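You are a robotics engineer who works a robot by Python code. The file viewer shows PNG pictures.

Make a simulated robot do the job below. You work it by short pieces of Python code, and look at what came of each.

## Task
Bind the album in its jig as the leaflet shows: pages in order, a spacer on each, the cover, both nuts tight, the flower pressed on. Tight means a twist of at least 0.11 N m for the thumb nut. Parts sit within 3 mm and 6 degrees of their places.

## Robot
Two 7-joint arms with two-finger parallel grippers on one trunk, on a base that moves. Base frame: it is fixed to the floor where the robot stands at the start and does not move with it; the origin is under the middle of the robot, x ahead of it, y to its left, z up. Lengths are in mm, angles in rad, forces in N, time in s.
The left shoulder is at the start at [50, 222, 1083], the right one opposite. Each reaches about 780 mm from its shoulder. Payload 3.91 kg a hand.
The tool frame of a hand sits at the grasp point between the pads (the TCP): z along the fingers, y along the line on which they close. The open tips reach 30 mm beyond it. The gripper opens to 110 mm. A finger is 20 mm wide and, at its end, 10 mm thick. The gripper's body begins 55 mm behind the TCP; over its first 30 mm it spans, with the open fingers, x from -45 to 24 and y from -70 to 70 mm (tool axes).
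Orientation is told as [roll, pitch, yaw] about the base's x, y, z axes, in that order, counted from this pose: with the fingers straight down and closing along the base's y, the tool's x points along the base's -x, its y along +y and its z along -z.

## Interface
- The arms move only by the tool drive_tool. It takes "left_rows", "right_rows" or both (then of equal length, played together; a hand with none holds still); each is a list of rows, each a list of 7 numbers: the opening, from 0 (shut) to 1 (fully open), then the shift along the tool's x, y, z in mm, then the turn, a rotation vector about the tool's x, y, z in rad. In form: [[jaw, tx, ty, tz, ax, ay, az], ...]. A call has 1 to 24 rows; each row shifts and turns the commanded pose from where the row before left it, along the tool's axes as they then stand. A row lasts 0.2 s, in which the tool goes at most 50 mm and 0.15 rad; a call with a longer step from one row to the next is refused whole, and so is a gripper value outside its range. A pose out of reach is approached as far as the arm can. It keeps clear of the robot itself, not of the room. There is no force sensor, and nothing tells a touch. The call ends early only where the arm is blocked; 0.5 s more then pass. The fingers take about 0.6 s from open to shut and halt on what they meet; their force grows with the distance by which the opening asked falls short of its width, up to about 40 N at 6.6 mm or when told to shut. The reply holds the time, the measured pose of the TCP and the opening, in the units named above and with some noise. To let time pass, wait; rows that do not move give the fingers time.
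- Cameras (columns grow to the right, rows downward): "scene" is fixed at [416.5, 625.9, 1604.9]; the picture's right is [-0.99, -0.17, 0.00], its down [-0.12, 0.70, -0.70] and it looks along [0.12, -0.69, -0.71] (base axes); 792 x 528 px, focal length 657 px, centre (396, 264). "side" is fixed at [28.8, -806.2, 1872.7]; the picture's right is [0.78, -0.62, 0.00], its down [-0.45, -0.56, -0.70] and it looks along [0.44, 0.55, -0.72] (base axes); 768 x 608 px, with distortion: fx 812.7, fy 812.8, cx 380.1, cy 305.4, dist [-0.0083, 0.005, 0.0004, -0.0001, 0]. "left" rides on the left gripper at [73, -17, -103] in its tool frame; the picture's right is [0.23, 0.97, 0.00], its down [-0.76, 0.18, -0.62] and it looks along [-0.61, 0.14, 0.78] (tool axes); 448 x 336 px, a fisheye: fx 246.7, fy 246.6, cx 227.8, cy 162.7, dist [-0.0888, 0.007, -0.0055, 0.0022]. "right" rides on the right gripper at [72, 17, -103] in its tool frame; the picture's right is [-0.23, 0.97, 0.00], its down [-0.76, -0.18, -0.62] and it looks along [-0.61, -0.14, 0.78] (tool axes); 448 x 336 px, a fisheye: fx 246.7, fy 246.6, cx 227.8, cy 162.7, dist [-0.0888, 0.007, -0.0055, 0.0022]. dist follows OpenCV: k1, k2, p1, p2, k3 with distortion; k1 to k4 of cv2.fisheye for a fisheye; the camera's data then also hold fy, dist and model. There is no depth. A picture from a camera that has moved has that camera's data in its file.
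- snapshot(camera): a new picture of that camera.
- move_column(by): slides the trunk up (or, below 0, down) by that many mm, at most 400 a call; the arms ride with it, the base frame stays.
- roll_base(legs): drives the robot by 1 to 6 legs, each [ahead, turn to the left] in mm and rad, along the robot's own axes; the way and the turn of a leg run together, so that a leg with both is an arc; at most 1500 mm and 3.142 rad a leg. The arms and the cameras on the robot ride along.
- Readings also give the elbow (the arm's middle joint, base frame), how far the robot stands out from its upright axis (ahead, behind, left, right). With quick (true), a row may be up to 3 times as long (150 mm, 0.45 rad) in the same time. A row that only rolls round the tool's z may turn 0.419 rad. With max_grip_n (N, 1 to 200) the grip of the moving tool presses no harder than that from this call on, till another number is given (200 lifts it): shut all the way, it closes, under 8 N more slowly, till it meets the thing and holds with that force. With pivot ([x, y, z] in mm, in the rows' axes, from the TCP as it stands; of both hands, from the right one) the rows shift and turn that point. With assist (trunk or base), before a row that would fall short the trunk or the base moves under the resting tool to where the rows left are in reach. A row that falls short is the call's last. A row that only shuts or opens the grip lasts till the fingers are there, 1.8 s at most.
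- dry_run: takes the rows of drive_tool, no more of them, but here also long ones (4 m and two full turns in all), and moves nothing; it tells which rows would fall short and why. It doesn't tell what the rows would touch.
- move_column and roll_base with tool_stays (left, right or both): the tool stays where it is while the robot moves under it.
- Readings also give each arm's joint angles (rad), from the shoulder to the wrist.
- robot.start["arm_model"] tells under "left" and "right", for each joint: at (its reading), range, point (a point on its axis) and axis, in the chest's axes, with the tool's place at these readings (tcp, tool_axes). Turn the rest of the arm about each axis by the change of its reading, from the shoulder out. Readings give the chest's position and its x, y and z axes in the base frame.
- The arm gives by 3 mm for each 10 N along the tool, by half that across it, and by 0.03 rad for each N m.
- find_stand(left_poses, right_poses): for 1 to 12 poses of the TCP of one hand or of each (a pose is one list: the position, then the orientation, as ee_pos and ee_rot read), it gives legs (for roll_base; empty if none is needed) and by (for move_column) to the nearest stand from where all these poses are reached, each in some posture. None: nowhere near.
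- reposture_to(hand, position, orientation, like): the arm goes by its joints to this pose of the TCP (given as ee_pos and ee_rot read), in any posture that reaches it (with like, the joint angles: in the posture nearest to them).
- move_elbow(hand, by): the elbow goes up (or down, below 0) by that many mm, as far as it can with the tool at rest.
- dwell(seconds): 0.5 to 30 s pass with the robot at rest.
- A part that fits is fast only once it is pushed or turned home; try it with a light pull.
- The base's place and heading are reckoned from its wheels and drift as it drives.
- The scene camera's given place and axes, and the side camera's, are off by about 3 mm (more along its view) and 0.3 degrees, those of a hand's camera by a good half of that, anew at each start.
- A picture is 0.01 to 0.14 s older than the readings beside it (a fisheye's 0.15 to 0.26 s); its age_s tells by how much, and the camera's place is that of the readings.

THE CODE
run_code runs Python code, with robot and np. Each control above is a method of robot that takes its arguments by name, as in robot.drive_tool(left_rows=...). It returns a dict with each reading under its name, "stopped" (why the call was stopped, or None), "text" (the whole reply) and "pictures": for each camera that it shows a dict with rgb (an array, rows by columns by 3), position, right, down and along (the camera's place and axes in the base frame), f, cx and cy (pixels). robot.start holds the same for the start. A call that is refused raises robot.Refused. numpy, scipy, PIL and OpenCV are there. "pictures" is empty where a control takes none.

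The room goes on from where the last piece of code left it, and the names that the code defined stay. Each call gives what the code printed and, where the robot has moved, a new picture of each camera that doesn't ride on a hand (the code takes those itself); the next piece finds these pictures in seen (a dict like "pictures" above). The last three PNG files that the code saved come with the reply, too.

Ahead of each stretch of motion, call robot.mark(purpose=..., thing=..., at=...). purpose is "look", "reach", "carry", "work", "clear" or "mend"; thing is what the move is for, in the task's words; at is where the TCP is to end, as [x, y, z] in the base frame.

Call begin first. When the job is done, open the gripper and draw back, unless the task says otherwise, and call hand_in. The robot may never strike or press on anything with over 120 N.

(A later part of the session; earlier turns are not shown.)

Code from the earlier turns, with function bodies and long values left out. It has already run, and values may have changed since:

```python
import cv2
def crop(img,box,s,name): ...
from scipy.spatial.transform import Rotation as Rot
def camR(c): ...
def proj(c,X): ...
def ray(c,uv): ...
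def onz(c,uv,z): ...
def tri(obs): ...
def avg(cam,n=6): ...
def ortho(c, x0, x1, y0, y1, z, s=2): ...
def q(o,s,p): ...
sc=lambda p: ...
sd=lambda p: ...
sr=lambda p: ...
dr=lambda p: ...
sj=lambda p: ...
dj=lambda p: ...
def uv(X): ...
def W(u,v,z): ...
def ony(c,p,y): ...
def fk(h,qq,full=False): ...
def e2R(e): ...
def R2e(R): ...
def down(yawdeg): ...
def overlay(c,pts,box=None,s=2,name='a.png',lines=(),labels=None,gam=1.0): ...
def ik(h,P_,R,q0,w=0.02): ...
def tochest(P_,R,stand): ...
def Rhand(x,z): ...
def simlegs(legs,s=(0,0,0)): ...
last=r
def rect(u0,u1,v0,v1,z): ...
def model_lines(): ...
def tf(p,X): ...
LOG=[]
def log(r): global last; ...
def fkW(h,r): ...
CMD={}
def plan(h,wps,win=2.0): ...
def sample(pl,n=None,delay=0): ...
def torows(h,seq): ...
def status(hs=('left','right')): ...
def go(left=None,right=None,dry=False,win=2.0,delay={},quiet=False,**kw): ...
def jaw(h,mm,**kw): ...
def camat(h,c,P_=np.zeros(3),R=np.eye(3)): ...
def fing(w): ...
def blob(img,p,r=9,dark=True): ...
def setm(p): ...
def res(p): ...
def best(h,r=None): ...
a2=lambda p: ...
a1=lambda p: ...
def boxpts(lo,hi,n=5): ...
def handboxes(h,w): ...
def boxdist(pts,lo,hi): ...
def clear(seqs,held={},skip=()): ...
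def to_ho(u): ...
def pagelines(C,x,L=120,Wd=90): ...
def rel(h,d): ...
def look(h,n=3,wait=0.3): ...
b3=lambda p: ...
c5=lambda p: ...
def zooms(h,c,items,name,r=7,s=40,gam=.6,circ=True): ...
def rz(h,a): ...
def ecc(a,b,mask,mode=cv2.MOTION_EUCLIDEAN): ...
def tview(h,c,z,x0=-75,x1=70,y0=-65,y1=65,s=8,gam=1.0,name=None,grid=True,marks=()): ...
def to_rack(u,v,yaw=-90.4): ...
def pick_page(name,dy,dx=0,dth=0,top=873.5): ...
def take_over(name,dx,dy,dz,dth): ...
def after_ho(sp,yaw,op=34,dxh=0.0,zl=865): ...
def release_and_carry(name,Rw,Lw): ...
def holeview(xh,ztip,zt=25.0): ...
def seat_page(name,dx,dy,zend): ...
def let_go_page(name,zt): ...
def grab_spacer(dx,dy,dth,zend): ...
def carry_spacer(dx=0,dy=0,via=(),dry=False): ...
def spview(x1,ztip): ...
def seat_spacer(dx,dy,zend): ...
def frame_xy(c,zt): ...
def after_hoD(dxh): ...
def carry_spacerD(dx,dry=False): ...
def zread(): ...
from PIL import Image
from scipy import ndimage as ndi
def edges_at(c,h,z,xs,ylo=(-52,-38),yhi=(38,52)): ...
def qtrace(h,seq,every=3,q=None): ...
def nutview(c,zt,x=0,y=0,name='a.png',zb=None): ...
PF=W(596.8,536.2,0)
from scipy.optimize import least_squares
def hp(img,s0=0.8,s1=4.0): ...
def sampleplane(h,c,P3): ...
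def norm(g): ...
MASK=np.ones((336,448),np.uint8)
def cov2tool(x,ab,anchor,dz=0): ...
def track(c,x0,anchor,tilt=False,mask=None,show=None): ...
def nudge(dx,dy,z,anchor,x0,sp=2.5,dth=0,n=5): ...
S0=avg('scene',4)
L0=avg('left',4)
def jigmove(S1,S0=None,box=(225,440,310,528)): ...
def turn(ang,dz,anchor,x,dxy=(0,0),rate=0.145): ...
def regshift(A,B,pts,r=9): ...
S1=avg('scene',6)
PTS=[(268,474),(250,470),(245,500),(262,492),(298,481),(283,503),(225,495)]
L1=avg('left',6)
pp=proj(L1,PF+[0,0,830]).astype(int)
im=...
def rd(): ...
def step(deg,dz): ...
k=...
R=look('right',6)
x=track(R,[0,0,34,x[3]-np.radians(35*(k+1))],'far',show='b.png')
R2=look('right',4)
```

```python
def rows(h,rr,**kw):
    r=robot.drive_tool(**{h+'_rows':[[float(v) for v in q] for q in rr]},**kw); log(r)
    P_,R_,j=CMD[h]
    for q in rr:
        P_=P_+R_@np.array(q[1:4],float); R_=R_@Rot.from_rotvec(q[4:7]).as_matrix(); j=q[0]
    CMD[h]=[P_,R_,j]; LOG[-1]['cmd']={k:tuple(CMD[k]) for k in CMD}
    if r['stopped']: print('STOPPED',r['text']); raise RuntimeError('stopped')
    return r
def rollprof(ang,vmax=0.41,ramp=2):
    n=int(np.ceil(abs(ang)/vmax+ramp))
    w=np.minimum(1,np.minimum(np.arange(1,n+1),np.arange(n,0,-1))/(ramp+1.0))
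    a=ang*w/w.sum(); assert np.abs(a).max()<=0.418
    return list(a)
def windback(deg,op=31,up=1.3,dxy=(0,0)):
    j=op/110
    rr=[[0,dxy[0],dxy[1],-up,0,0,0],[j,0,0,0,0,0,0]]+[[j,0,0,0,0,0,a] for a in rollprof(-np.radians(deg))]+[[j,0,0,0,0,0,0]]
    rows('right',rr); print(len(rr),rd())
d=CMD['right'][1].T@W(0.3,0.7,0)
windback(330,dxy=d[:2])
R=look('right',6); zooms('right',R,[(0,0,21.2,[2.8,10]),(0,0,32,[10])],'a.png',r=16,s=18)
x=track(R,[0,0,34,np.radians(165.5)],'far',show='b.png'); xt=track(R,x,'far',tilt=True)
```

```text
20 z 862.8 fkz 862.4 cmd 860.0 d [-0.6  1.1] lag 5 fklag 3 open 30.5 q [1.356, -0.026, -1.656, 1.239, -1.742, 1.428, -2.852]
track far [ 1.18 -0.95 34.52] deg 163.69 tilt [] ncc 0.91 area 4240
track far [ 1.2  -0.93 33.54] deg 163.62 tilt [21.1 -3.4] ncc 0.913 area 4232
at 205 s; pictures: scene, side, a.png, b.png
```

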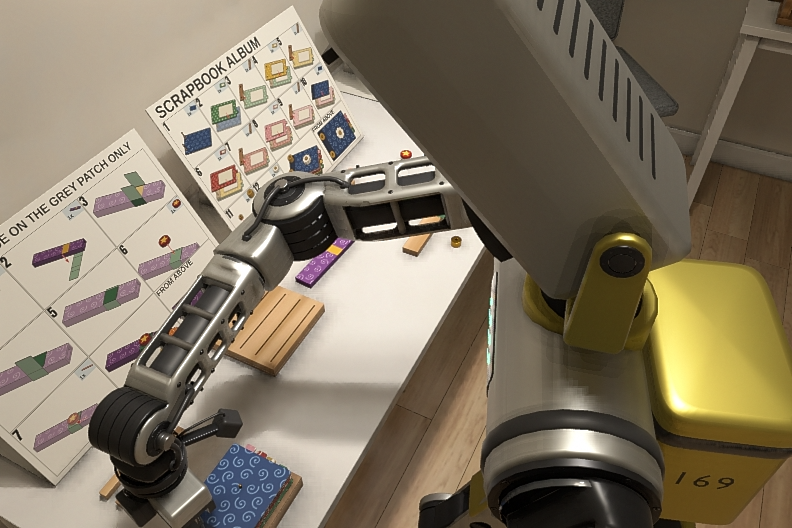

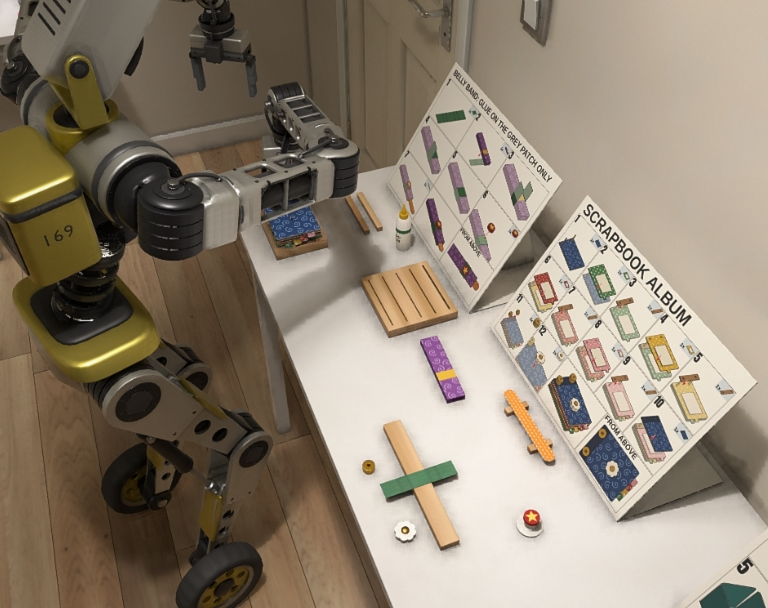

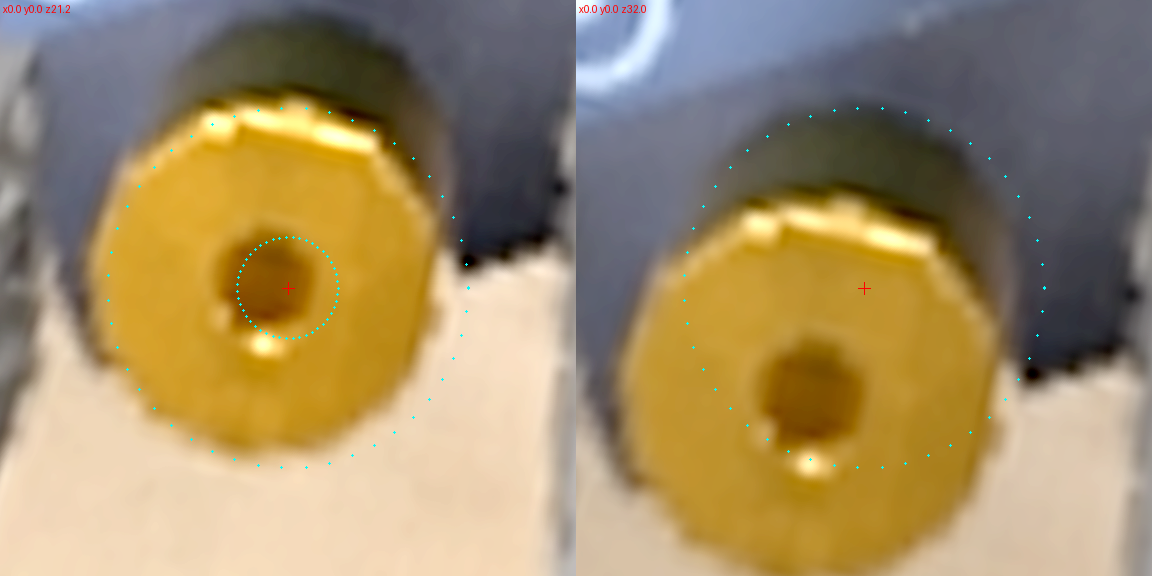

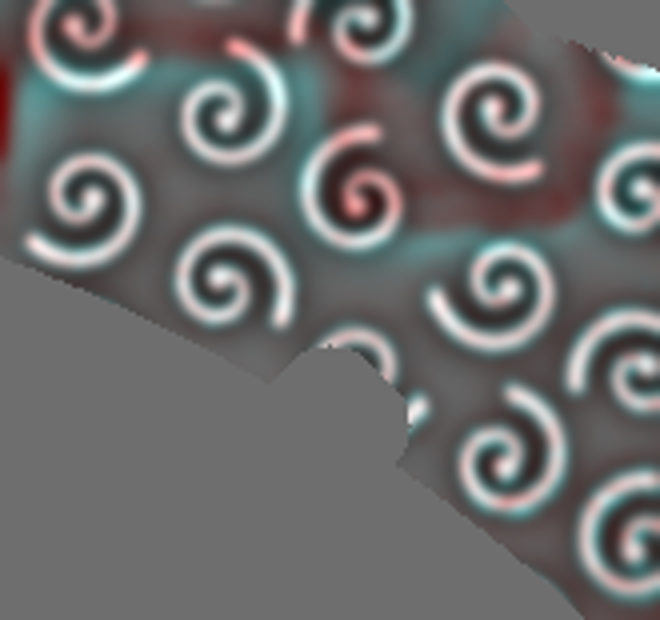

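```python
rows('right',[[24/110,0.2,-1.1,0.6,0,0,0],[0,0,0,0,0,0,0]],max_grip_n=20); print(rd())
def step(deg,dz):
    n=int(np.ceil(np.radians(deg)/0.148)); a=np.radians(deg)/n
    rows('right',[[0,0,0,dz/n,0,0,a]]*n)
    S=avg('scene',2); sh=regshift(S0,S,[(262,492),(298,481)]); print(deg,rd(),'shift',sh.ravel())
    return np.abs(sh).max()
tot=0
for k in range(4):
    tot+=42
    if step(42,0.2)>1.0: break
R=look('right',6); zooms('right',R,[(0,0,21.2,[2.8,10]),(0,0,32,[10])],'a.png',r=16,s=18)
x=track(R,[0,0,33.5,np.radians(165.5-tot+3)],'far',show='b.png')
```

```text
z 861.2 fkz 860.8 cmd 859.4 d [0.8 2.2] lag 5 fklag 4 open 17.9 q [1.354, -0.026, -1.658, 1.232, -1.744, 1.426, -2.859]
42 z 860.7 fkz 861.1 cmd 859.2 d [-0.3  1.4] lag 2 fklag 3 open 17.9 q [1.309, -0.023, -1.602, 1.234, -1.806, 1.459, -2.131] shift [-0.51 -0.08 -0.04 -0.06]
42 z 860.6 fkz 860.8 cmd 859.0 d [-0.2  1.2] lag 3 fklag 1 open 17.9 q [1.283, -0.019, -1.567, 1.239, -1.845, 1.482, -1.401] shift [-0.55 -0.02 -0.04 -0.07]
42 z 860.6 fkz 860.8 cmd 858.8 d [-0.4  1.4] lag 4 fklag 1 open 17.9 q [1.253, -0.021, -1.524, 1.237, -1.887, 1.511, -0.677] shift [-0.81  0.23 -0.06 -0.1 ]
42 z 860.6 fkz 860.8 cmd 858.6 d [-0.1  1.4] lag 1 fklag 0 open 17.9 q [1.203, -0.024, -1.45, 1.239, -1.96, 1.564, 0.038] shift [-1.24 -0.04 -0.17 -0.16]
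track far [26.04 -0.52 20.58] deg -17.68 tilt [] ncc 0.861 area 12
at 211 s; pictures: scene, side, a.png, b.png
```

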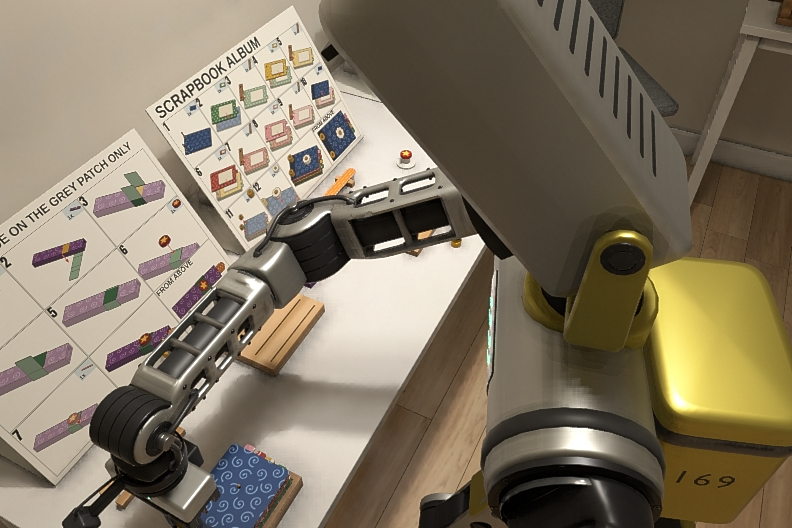

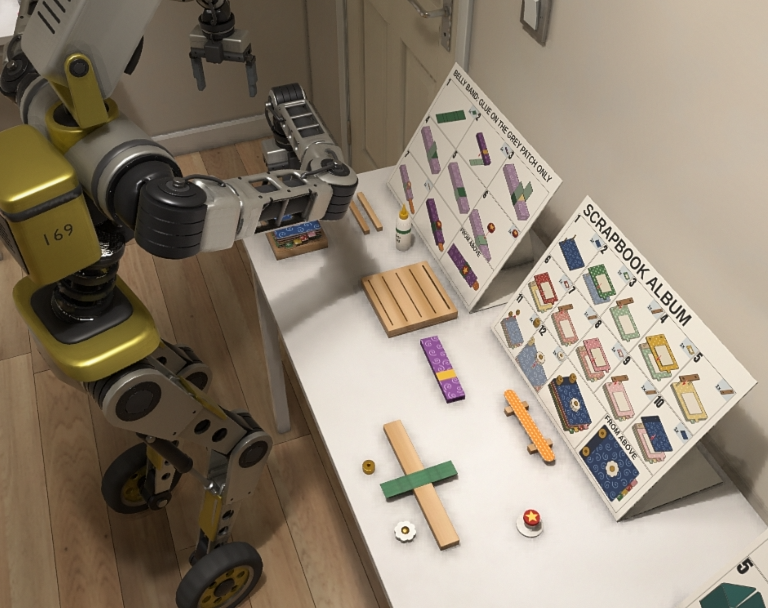

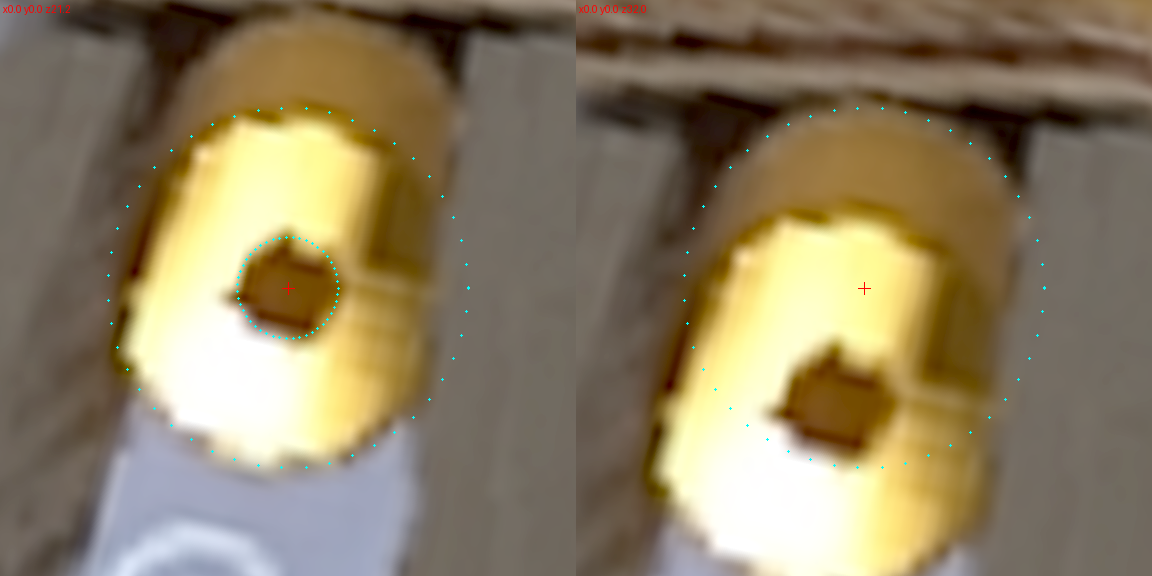

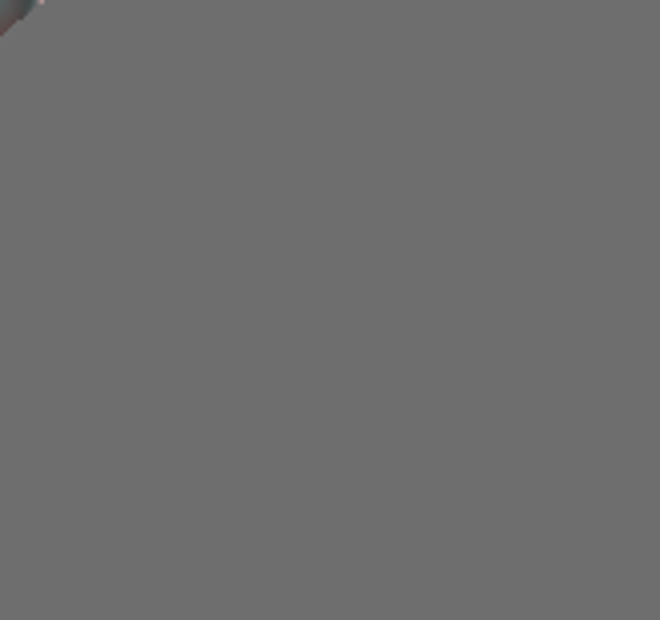

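```python
S1=avg('scene',6)
PTS=[(268,474),(250,465),(235,455),(245,500),(262,492),(225,495),(215,478),(230,517),(252,515),(298,481),(283,503),(272,520)]
for p_,s_ in zip(PTS,regshift(S0,S1,PTS,r=7)): print(p_,s_)
Image.fromarray(jigmove(S1,box=(190,435,310,528))).save('c.png')
Image.fromarray(R['rgb']).resize((896,672),Image.BICUBIC).save('b.png')
M2=np.zeros_like(MASK); M2[135:205,200:250]=1
tview('right',R,32,-70,40,-60,60,8,.6,'a.png');
```

```text
(268, 474) [-1.09 -0.18]
(250, 465) [-0.95 -0.26]
(235, 455) [-0.81 -0.43]
(245, 500) [-1.3  -0.08]
(262, 492) [-1.24 -0.03]
(225, 495) [-1.08 -0.13]
(215, 478) [-0.72 -0.16]
(230, 517) [-1.42 -0.06]
(252, 515) [-1.46  0.03]
(298, 481) [-0.06 -0.11]
(283, 503) [-0.54  0.56]
(272, 520) [-0.12 -0.22]
at 211 s; pictures: c.png, b.png, a.png
```

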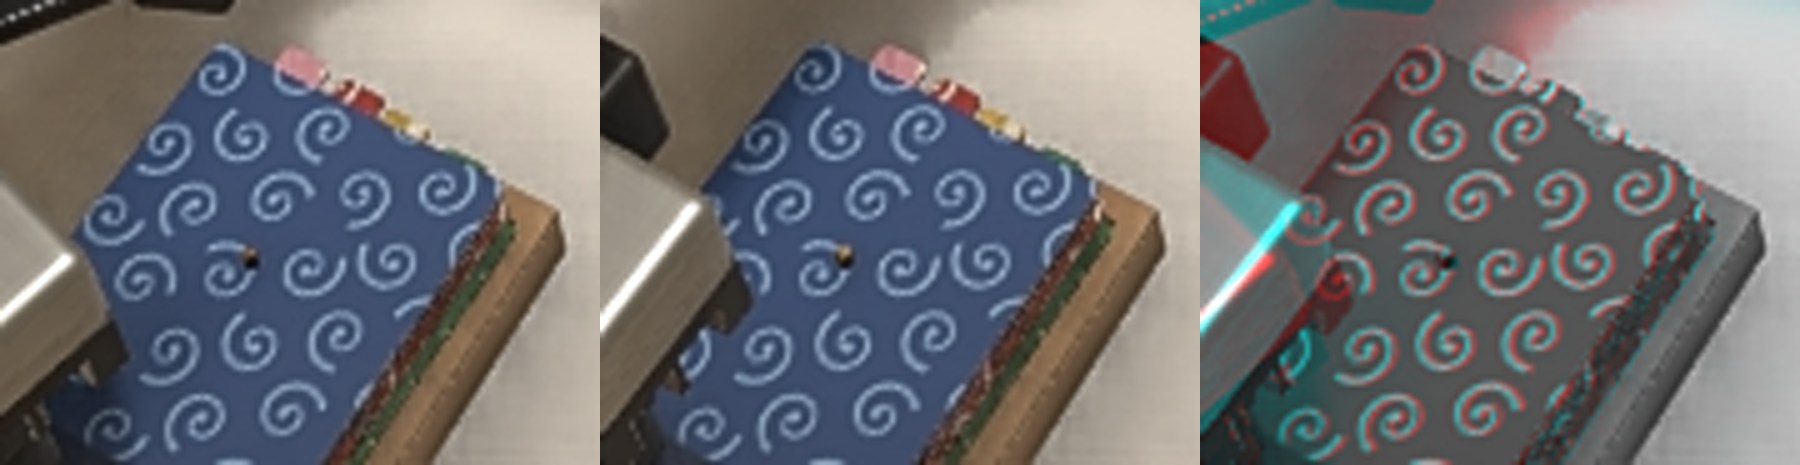

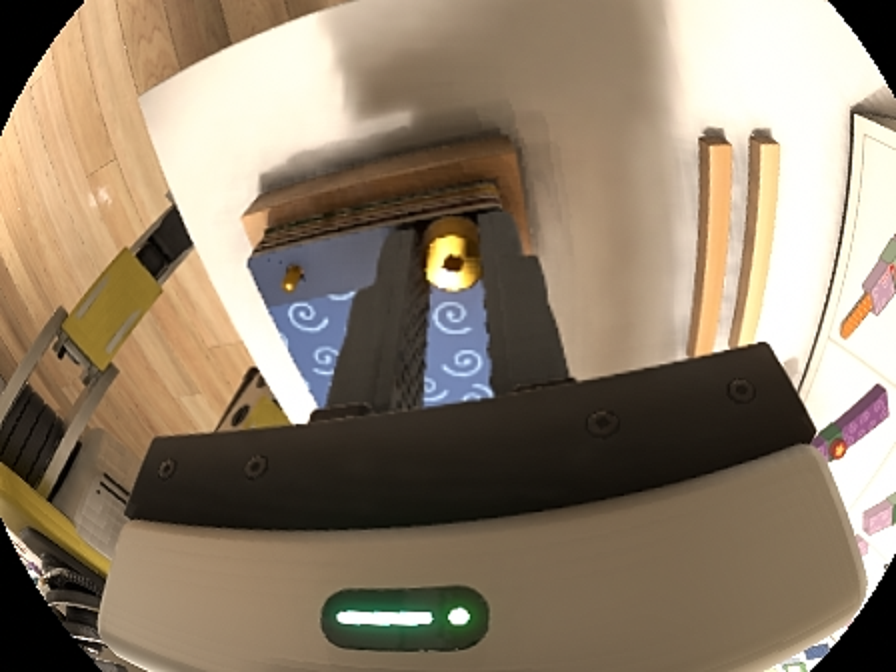

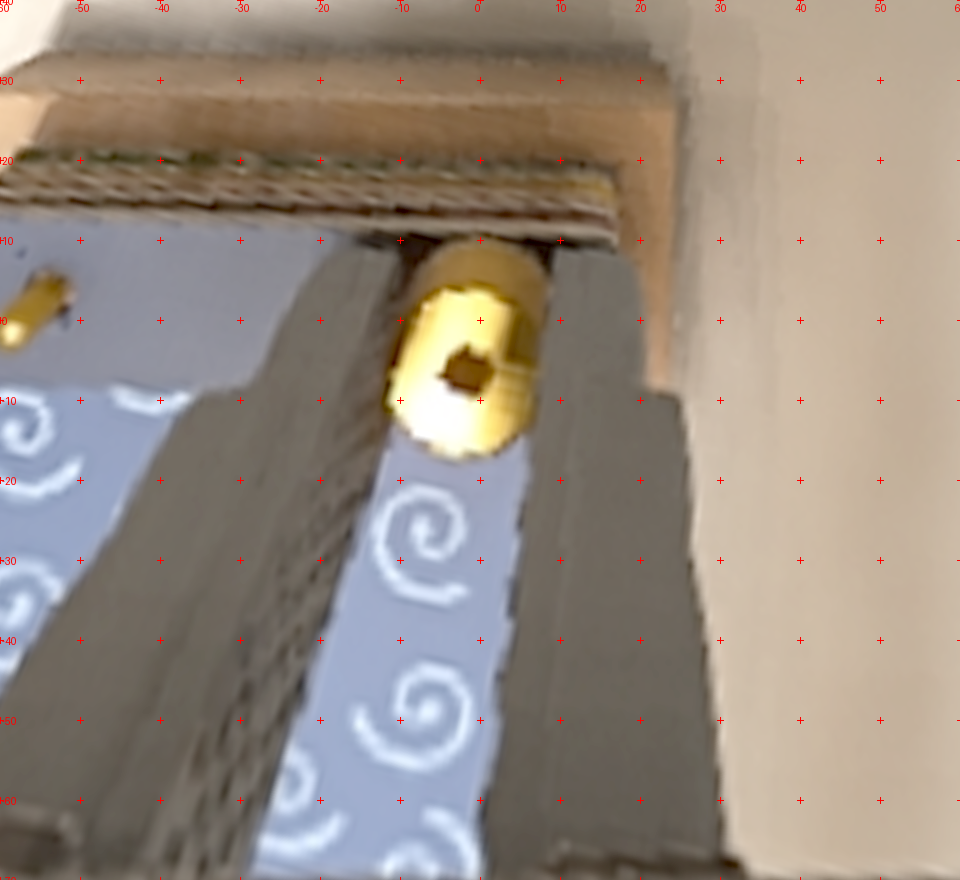

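```python
def step(deg,dz,dw=(0,0),pic=None):
    n=int(np.ceil(np.radians(deg)/0.148)); a=np.radians(deg)/n
    rr=[]
    for i in range(n):
        d=(CMD['right'][1]@Rot.from_euler('z',a*i).as_matrix()).T@W(dw[0],dw[1],0)/n
        rr.append([0,d[0],d[1],dz/n,0,0,a])
    rows('right',rr)
    S=avg('scene',2); sh=regshift(S0,S,[(262,492),(298,481)]); print(deg,rd(),'shift',sh.ravel())
    if pic is not None: pic.append(look('right',4,0))
    return np.abs(sh[1]).max()
pics=[R]
for k in range(4):
    if step(38,0.15,dw=(-0.15,0.05),pic=pics)>0.8: break
def nutstrip(pics,name,z=21.2,r=13,s=14):
    ims=[]
    for c in pics:
        a=tview('right',c,z,-r,r+4,-r,r,s,.7).astype(float); ims.append(np.clip((a-np.percentile(a,1))/(np.percentile(a,99.5)-np.percentile(a,1))*255,0,255).astype(np.uint8))
    Image.fromarray(np.hstack(ims)).save(name)
nutstrip(pics,'a.png')
R=pics[-1]
x=track(R,[0,0,33,np.radians(165.5-168-38*(k+1)+3)],'far',show='b.png'); xt=track(R,x,'far',tilt=True)
```

```text
38 z 860.7 fkz 860.5 cmd 858.5 d [0.4 0.8] lag -2 fklag -1 open 17.9 q [1.164, -0.031, -1.393, 1.234, -2.011, 1.602, 0.682] shift [-1.7  -0.47 -0.13 -0.26]
38 z 861.4 fkz 860.1 cmd 858.3 d [0.3 0.7] lag -3 fklag -2 open 17.9 q [1.1, -0.047, -1.306, 1.234, -2.108, 1.662, 1.318] shift [-0.99 -0.17 -0.09 -0.14]
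38 z 861.8 fkz 860.9 cmd 858.2 d [0.5 0.5] lag -4 fklag -4 open 17.9 q [1.047, -0.061, -1.227, 1.239, -2.189, 1.707, 1.953] shift [-0.95 -0.1  -0.07 -0.08]
38 z 861.4 fkz 860.7 cmd 858.0 d [0.7 0.7] lag 2 fklag 1 open 17.9 q [0.99, -0.086, -1.143, 1.236, -2.285, 1.756, 2.571] shift [-0.88  0.05 -0.05 -0.08]
track far [ 1.73 -0.16 33.2 ] deg -151.03 tilt [] ncc 0.925 area 5225
track far [ 1.68 -0.16 33.43] deg -151.09 tilt [-6.2 -1.8] ncc 0.926 area 5224
at 217 s; pictures: scene, side, a.png, b.png
```

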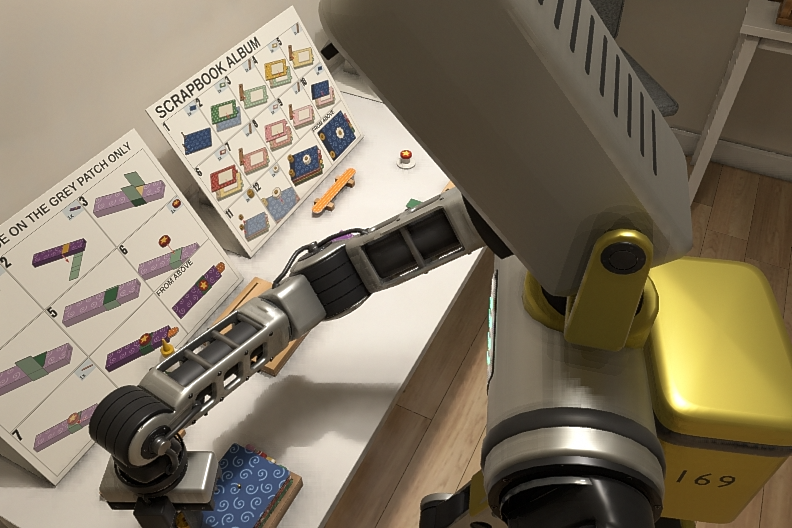

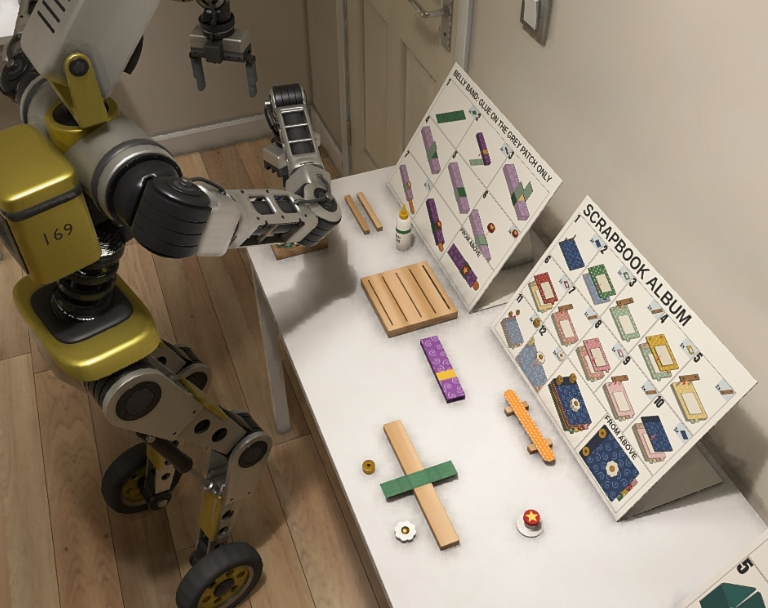

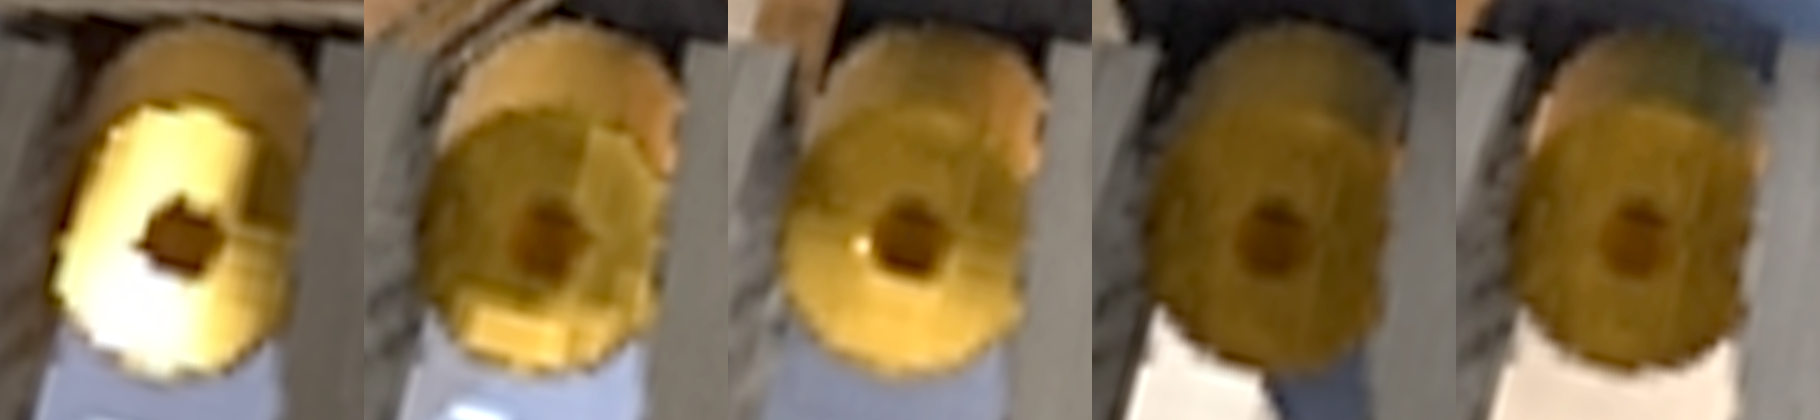

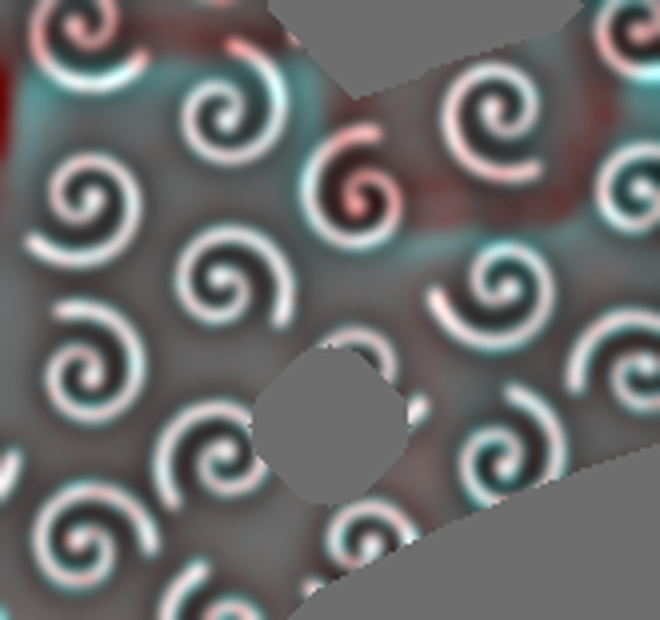

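```python
Rb=R; xb=xt; Sb=avg('scene',4)
rows('right',[[0,0,0,-2,0,0,0],[0,0,0,-2.2,0,0,0],[0,0,0,0,0,0,0],[0,0,0,0,0,0,0]]); print(rd())
R=look('right',6); x=track(R,x,'far'); xt=track(R,x,'far',tilt=True)
S1=avg('scene',4); print(regshift(Sb,S1,[(268,474),(245,500),(252,515),(298,481)],r=7))
nutstrip([Rb,R],'a.png',s=20)
Image.fromarray(np.hstack([tview('right',c,33.3,-50,30,-30,80,7,.6) for c in (Rb,R)])).save('b.png')
```

```text
z 864.6 fkz 864.5 cmd 862.2 d [0.7 1.5] lag 2 fklag 2 open 17.9 q [0.993, -0.084, -1.14, 1.248, -2.281, 1.766, 2.576]
track far [ 1.7  -0.2  33.24] deg -153.47 tilt [] ncc 0.918 area 5144
track far [ 1.65 -0.19 33.52] deg -153.53 tilt [-5.8 -2.3] ncc 0.918 area 5144
[[-0.15 -1.73]
 [ 0.01 -1.63]
 [ 0.08 -1.71]
 [-0.01 -0.06]]
at 218 s; pictures: scene, side, a.png, b.png
```

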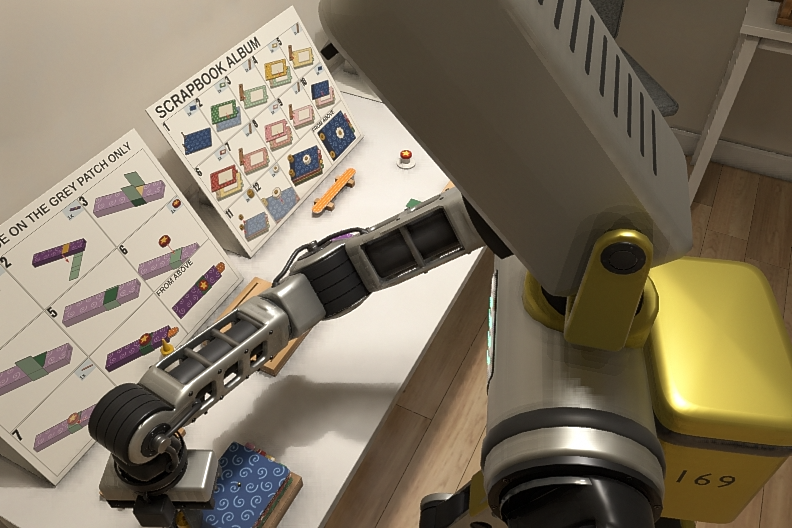

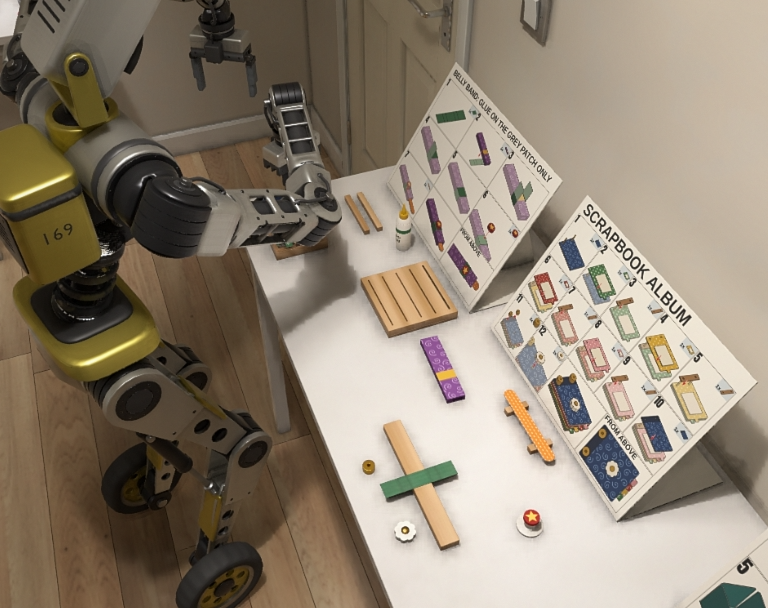

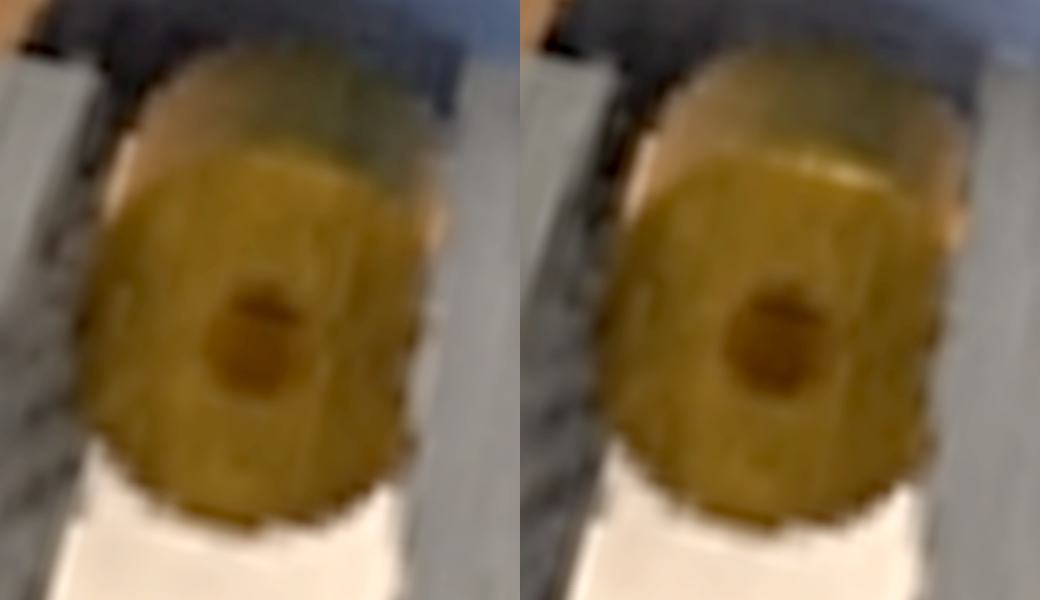

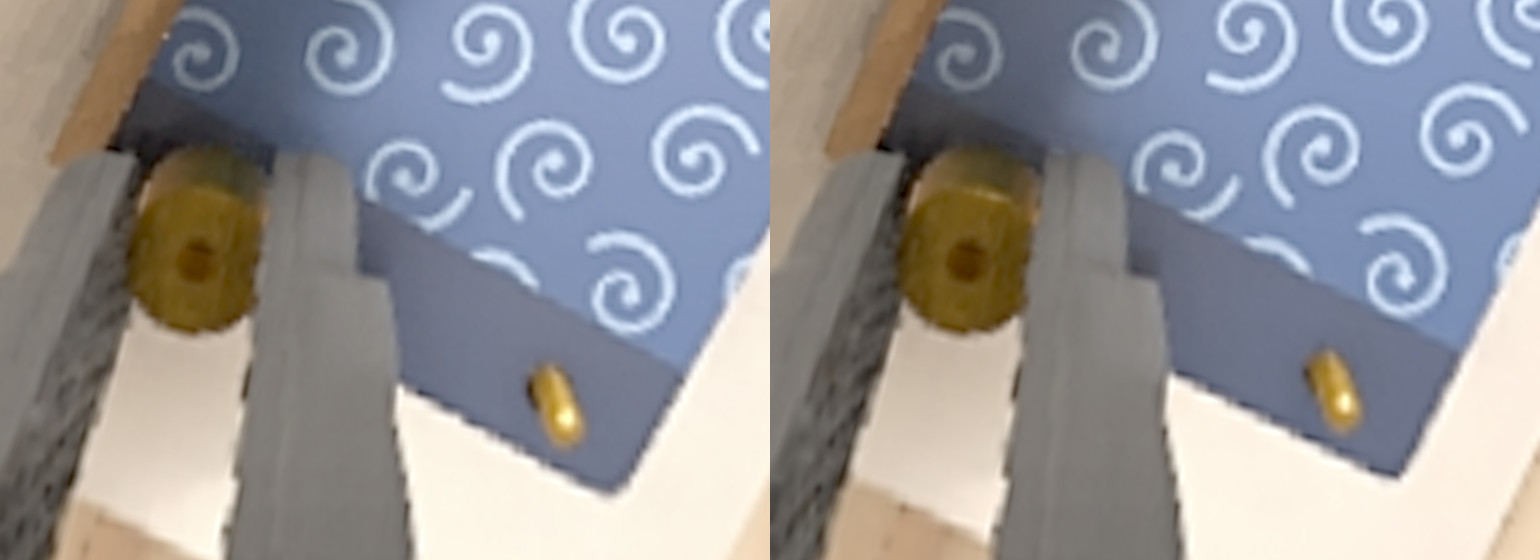

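```python
rows('right',[[0,0,0,1.8,0,0,0],[0,0,0,1.8,0,0,0],[0,0,0,0,0,0,0],[0,0,0,0,0,0,0]],max_grip_n=40); print(rd())
Ra=look('right',8); xa=track(Ra,x,'far',tilt=True); Sa=avg('scene',4)
rows('right',[[0,0,0,0,0,0,np.radians(8)]]*2+[[0,0,0,0,0,0,0]]); print(rd())
Rc=look('right',8); xc=track(Rc,[*xa[:3],xa[3]-np.radians(16)],'far',tilt=True); S1=avg('scene',4)
print(regshift(Sa,S1,[(268,474),(245,500),(252,515),(298,481)],r=7))
nutstrip([Ra,Rc],'a.png',s=22)
```

```text
z 861.9 fkz 860.9 cmd 858.6 d [-0.   1.5] lag 2 fklag 2 open 17.5 q [0.988, -0.086, -1.143, 1.241, -2.285, 1.756, 2.573]
track far [ 1.65 -0.19 33.51] deg -153.53 tilt [-5.8 -2.5] ncc 0.919 area 5145
z 862.2 fkz 861.7 cmd 858.6 d [-0.1  1.5] lag 1 fklag 3 open 17.5 q [0.951, -0.106, -1.087, 1.241, -2.354, 1.791, 2.822]
track far [ 1.54 -0.49 33.53] deg -169.18 tilt [-7.1 -3.4] ncc 0.913 area 4463
[[ 0.22 -0.26]
 [ 0.15 -0.24]
 [ 0.1  -0.19]
 [ 0.02  0.08]]
at 219 s; pictures: scene, side, a.png
```

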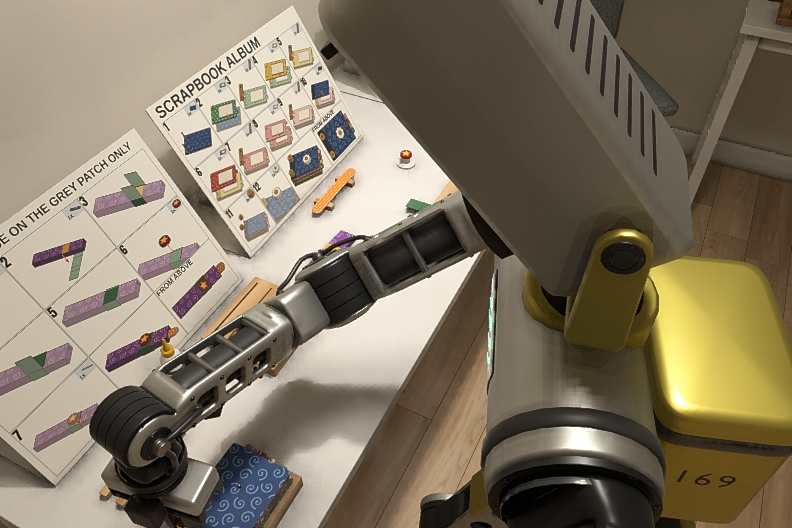

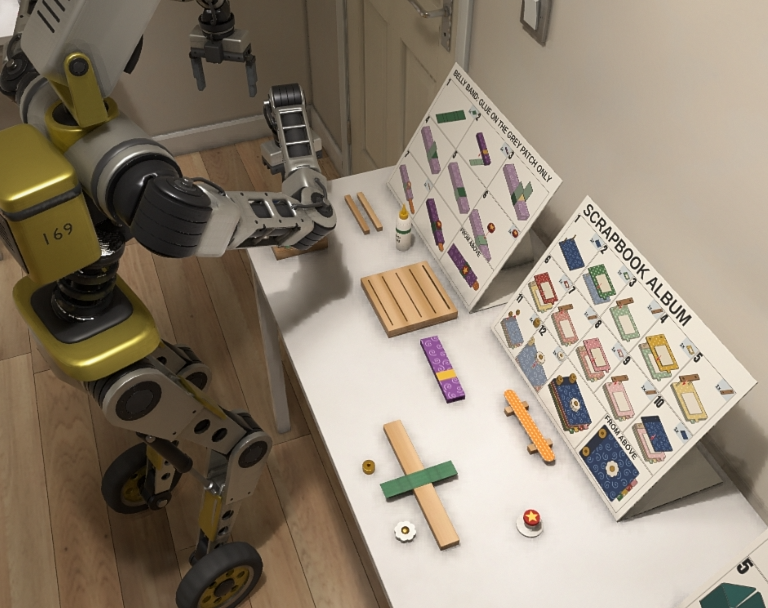

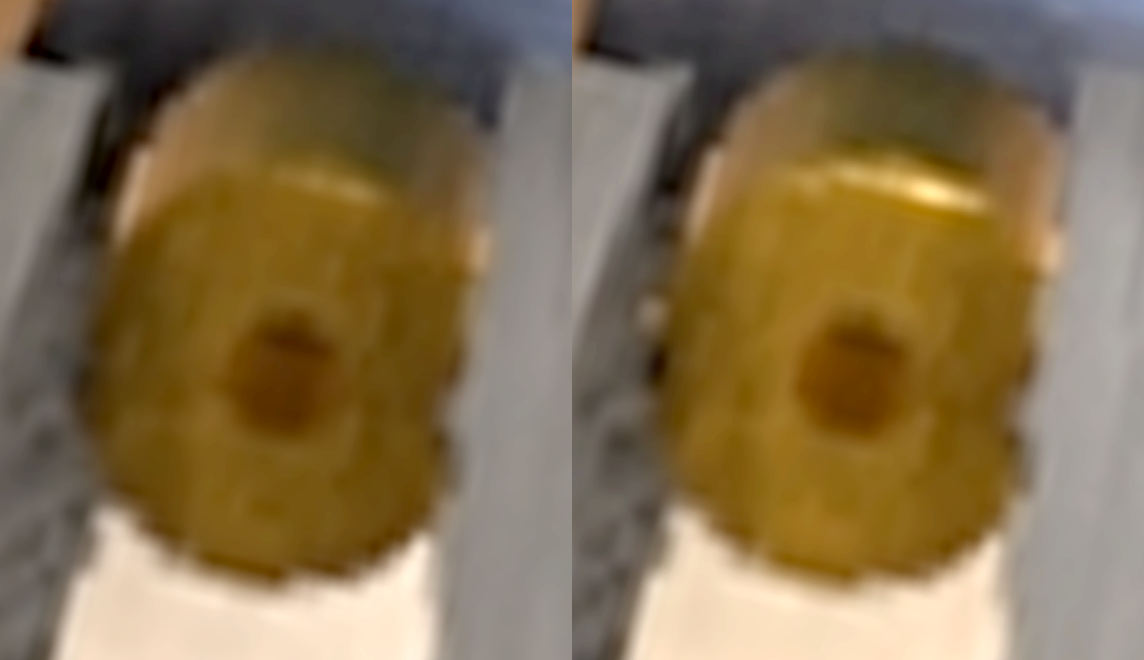

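```python
def windback(deg,op=31,up=1.0,dxy=(0,0)):
    j=op/110
    rr=[[j,dxy[0],dxy[1],-up,0,0,0],[j,0,0,0,0,0,0]]+[[j,0,0,0,0,0,a] for a in rollprof(-np.radians(deg))]+[[j,0,0,0,0,0,0]]*2
    rows('right',rr); print(len(rr),rd())
windback(315,up=0.8)
Rf=look('right',8); zooms('right',Rf,[(0,0,21.2,[2.8,10]),(0,0,32,[10])],'a.png',r=16,s=18)
xf=track(Rf,[0,0,34,np.radians(145.5)],'far',tilt=True,show='b.png')
print(regshift(S0,avg('scene',4),[(268,474),(245,500),(252,515),(298,481)],r=7))
```

```text
20 z 862.4 fkz 864.4 cmd 859.4 d [-0.2  0.2] lag 1 fklag 1 open 31.5 q [1.344, -0.023, -1.641, 1.241, -1.768, 1.436, -2.484]
track far [ 0.78 -0.88 35.7 ] deg 145.69 tilt [ 2.3 -0.9] ncc 0.921 area 4393
[[-0.45 -0.37]
 [-0.67 -0.32]
 [-0.82 -0.19]
 [-0.02 -0.02]]
at 224 s; pictures: scene, side, a.png, b.png
```

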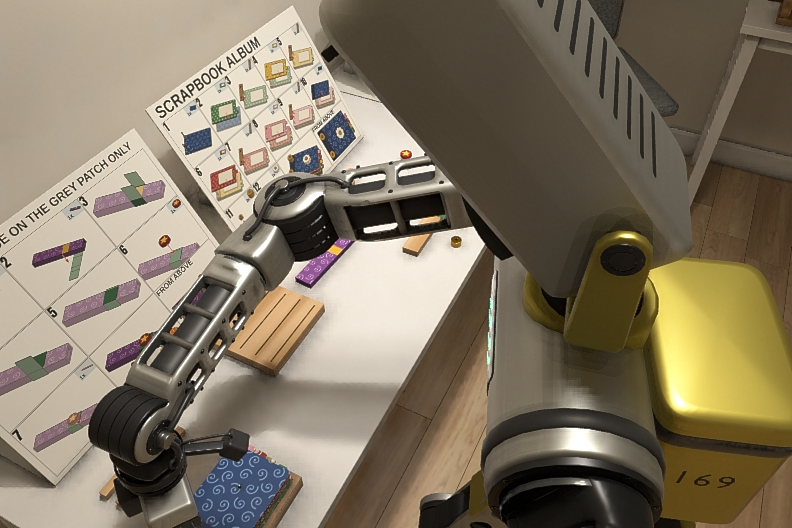

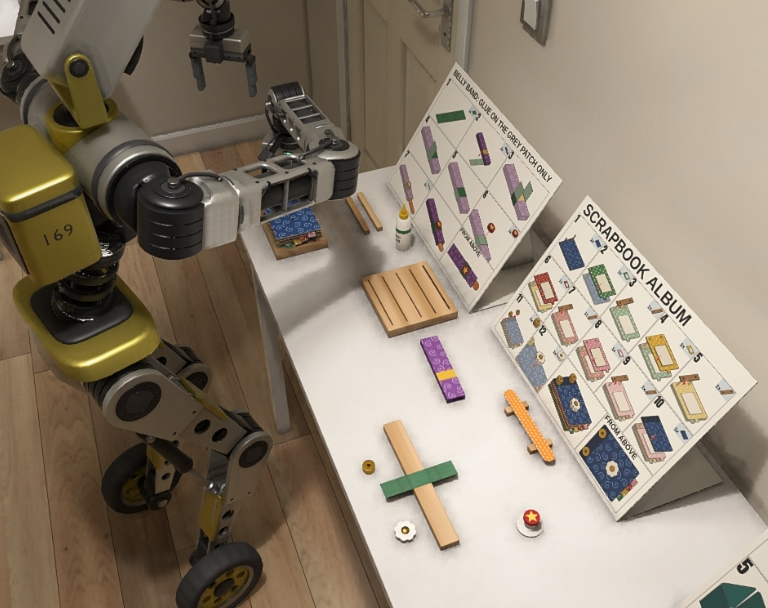

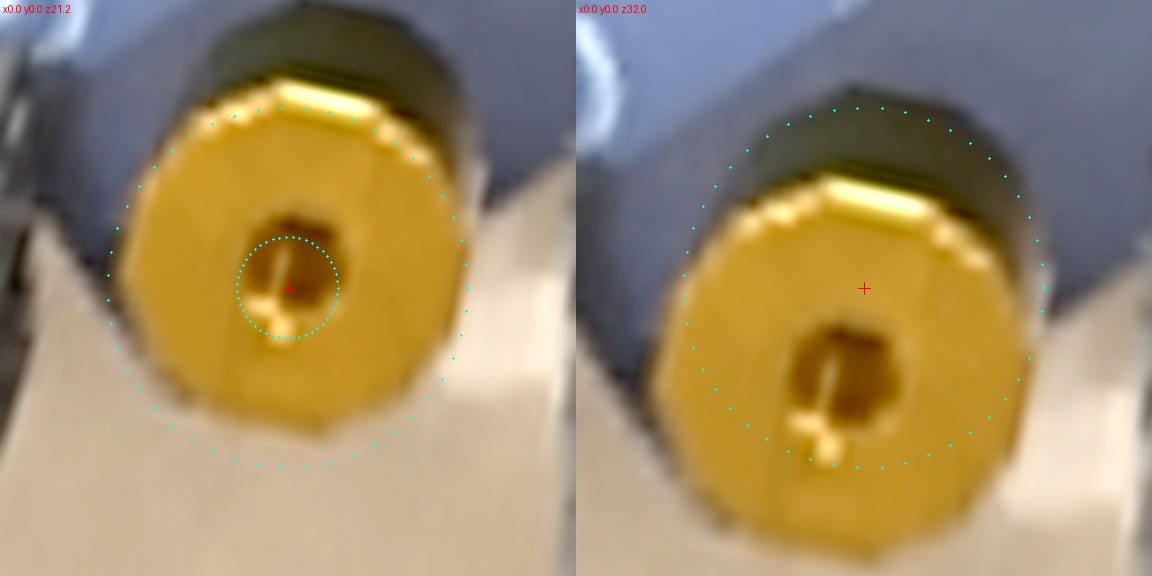

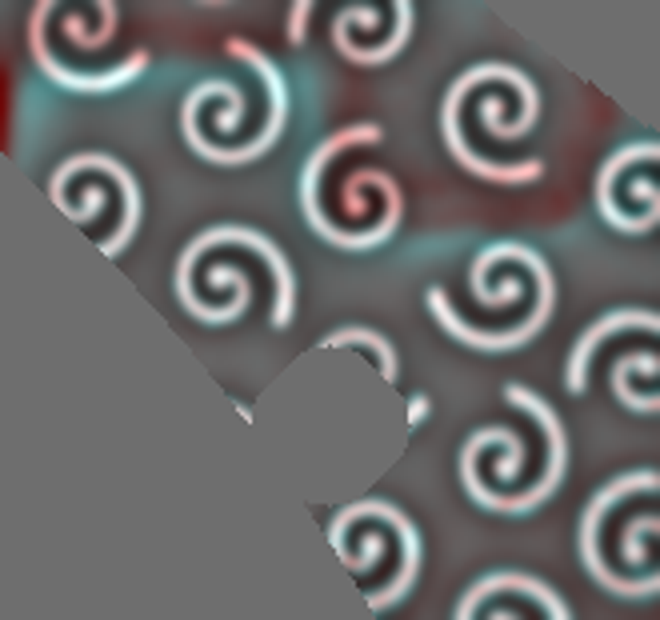

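```python
rows('right',[[24/110,0.1,0.1,1.0,0,0,0],[0,0,0,0,0,0,0]],max_grip_n=25); print(rd())
R3=look('right',8); x3=track(R3,[*xf[:2],34,xf[3]],'far',tilt=True)
pics=[R3]; o0=last['right_opening']; tot=0
for k in range(8):
    j_=step(41,0.1,pic=pics); tot+=41
    if j_>0.8 or abs(last['right_opening']-o0)>0.25: break
nutstrip(pics[:5],'a.png')
if len(pics)>5: nutstrip(pics[5:],'b.png')
R=pics[-1]
if tot<130 or tot>240: x=track(R,[0.5,0,33.3,x3[3]-np.radians(tot-2.5)],'far',tilt=True)
```

```text
z 861.3 fkz 862.7 cmd 858.4 d [0.2 1.4] lag 1 fklag 2 open 17.8 q [1.34, -0.023, -1.642, 1.243, -1.77, 1.435, -2.482]
track far [-0.06 -0.99 34.28] deg 145.32 tilt [ 3.3 -0.9] ncc 0.923 area 4411
41 z 861.6 fkz 860.8 cmd 858.3 d [0.7 1.3] lag -3 fklag -3 open 17.8 q [1.302, -0.021, -1.588, 1.241, -1.822, 1.471, -1.773] shift [-0.87  0.01 -0.06 -0.08]
41 z 862.0 fkz 860.2 cmd 858.2 d [-0.1  1.3] lag 1 fklag 2 open 17.8 q [1.274, -0.021, -1.552, 1.244, -1.862, 1.497, -1.066] shift [-0.65  0.15 -0.05 -0.09]
41 z 861.6 fkz 862.1 cmd 858.1 d [1.6 0.8] lag -1 fklag -1 open 17.8 q [1.223, -0.021, -1.482, 1.243, -1.93, 1.539, -0.368] shift [-0.8  -0.15 -0.05 -0.09]
41 z 861.6 fkz 861.0 cmd 858.0 d [0.8 1.4] lag 1 fklag 2 open 17.8 q [1.183, -0.03, -1.428, 1.236, -1.986, 1.578, 0.328] shift [-0.72  0.09 -0.06 -0.09]
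41 z 862.0 fkz 861.8 cmd 857.9 d [0.9 1.1] lag 1 fklag 1 open 17.8 q [1.14, -0.037, -1.363, 1.236, -2.049, 1.621, 1.023] shift [-0.6  -0.11 -0.04 -0.09]
41 z 861.7 fkz 861.4 cmd 857.8 d [0.  1.2] lag -1 fklag 0 open 17.8 q [1.079, -0.054, -1.269, 1.232, -2.138, 1.686, 1.702] shift [-0.44 -0.14 -0.04 -0.07]
41 z 862.0 fkz 861.8 cmd 857.7 d [-0.4  1.5] lag -3 fklag -5 open 17.8 q [1.018, -0.073, -1.182, 1.241, -2.238, 1.735, 2.389] shift [-0.78  0.36 -0.08 -0.11]
41 z 861.0 fkz 862.1 cmd 857.6 d [1.6 1.4] lag -4 fklag -4 open 17.8 q [0.918, -0.127, -1.025, 1.234, -2.414, 1.826, 3.018] shift [-1.67 -0.4  -0.09 -0.25]
track far [ 0.57 -0.62 33.82] deg -182.7 tilt [-7.6 -3.4] ncc 0.91 area 4240
at 236 s; pictures: scene, side, a.png, b.png
```

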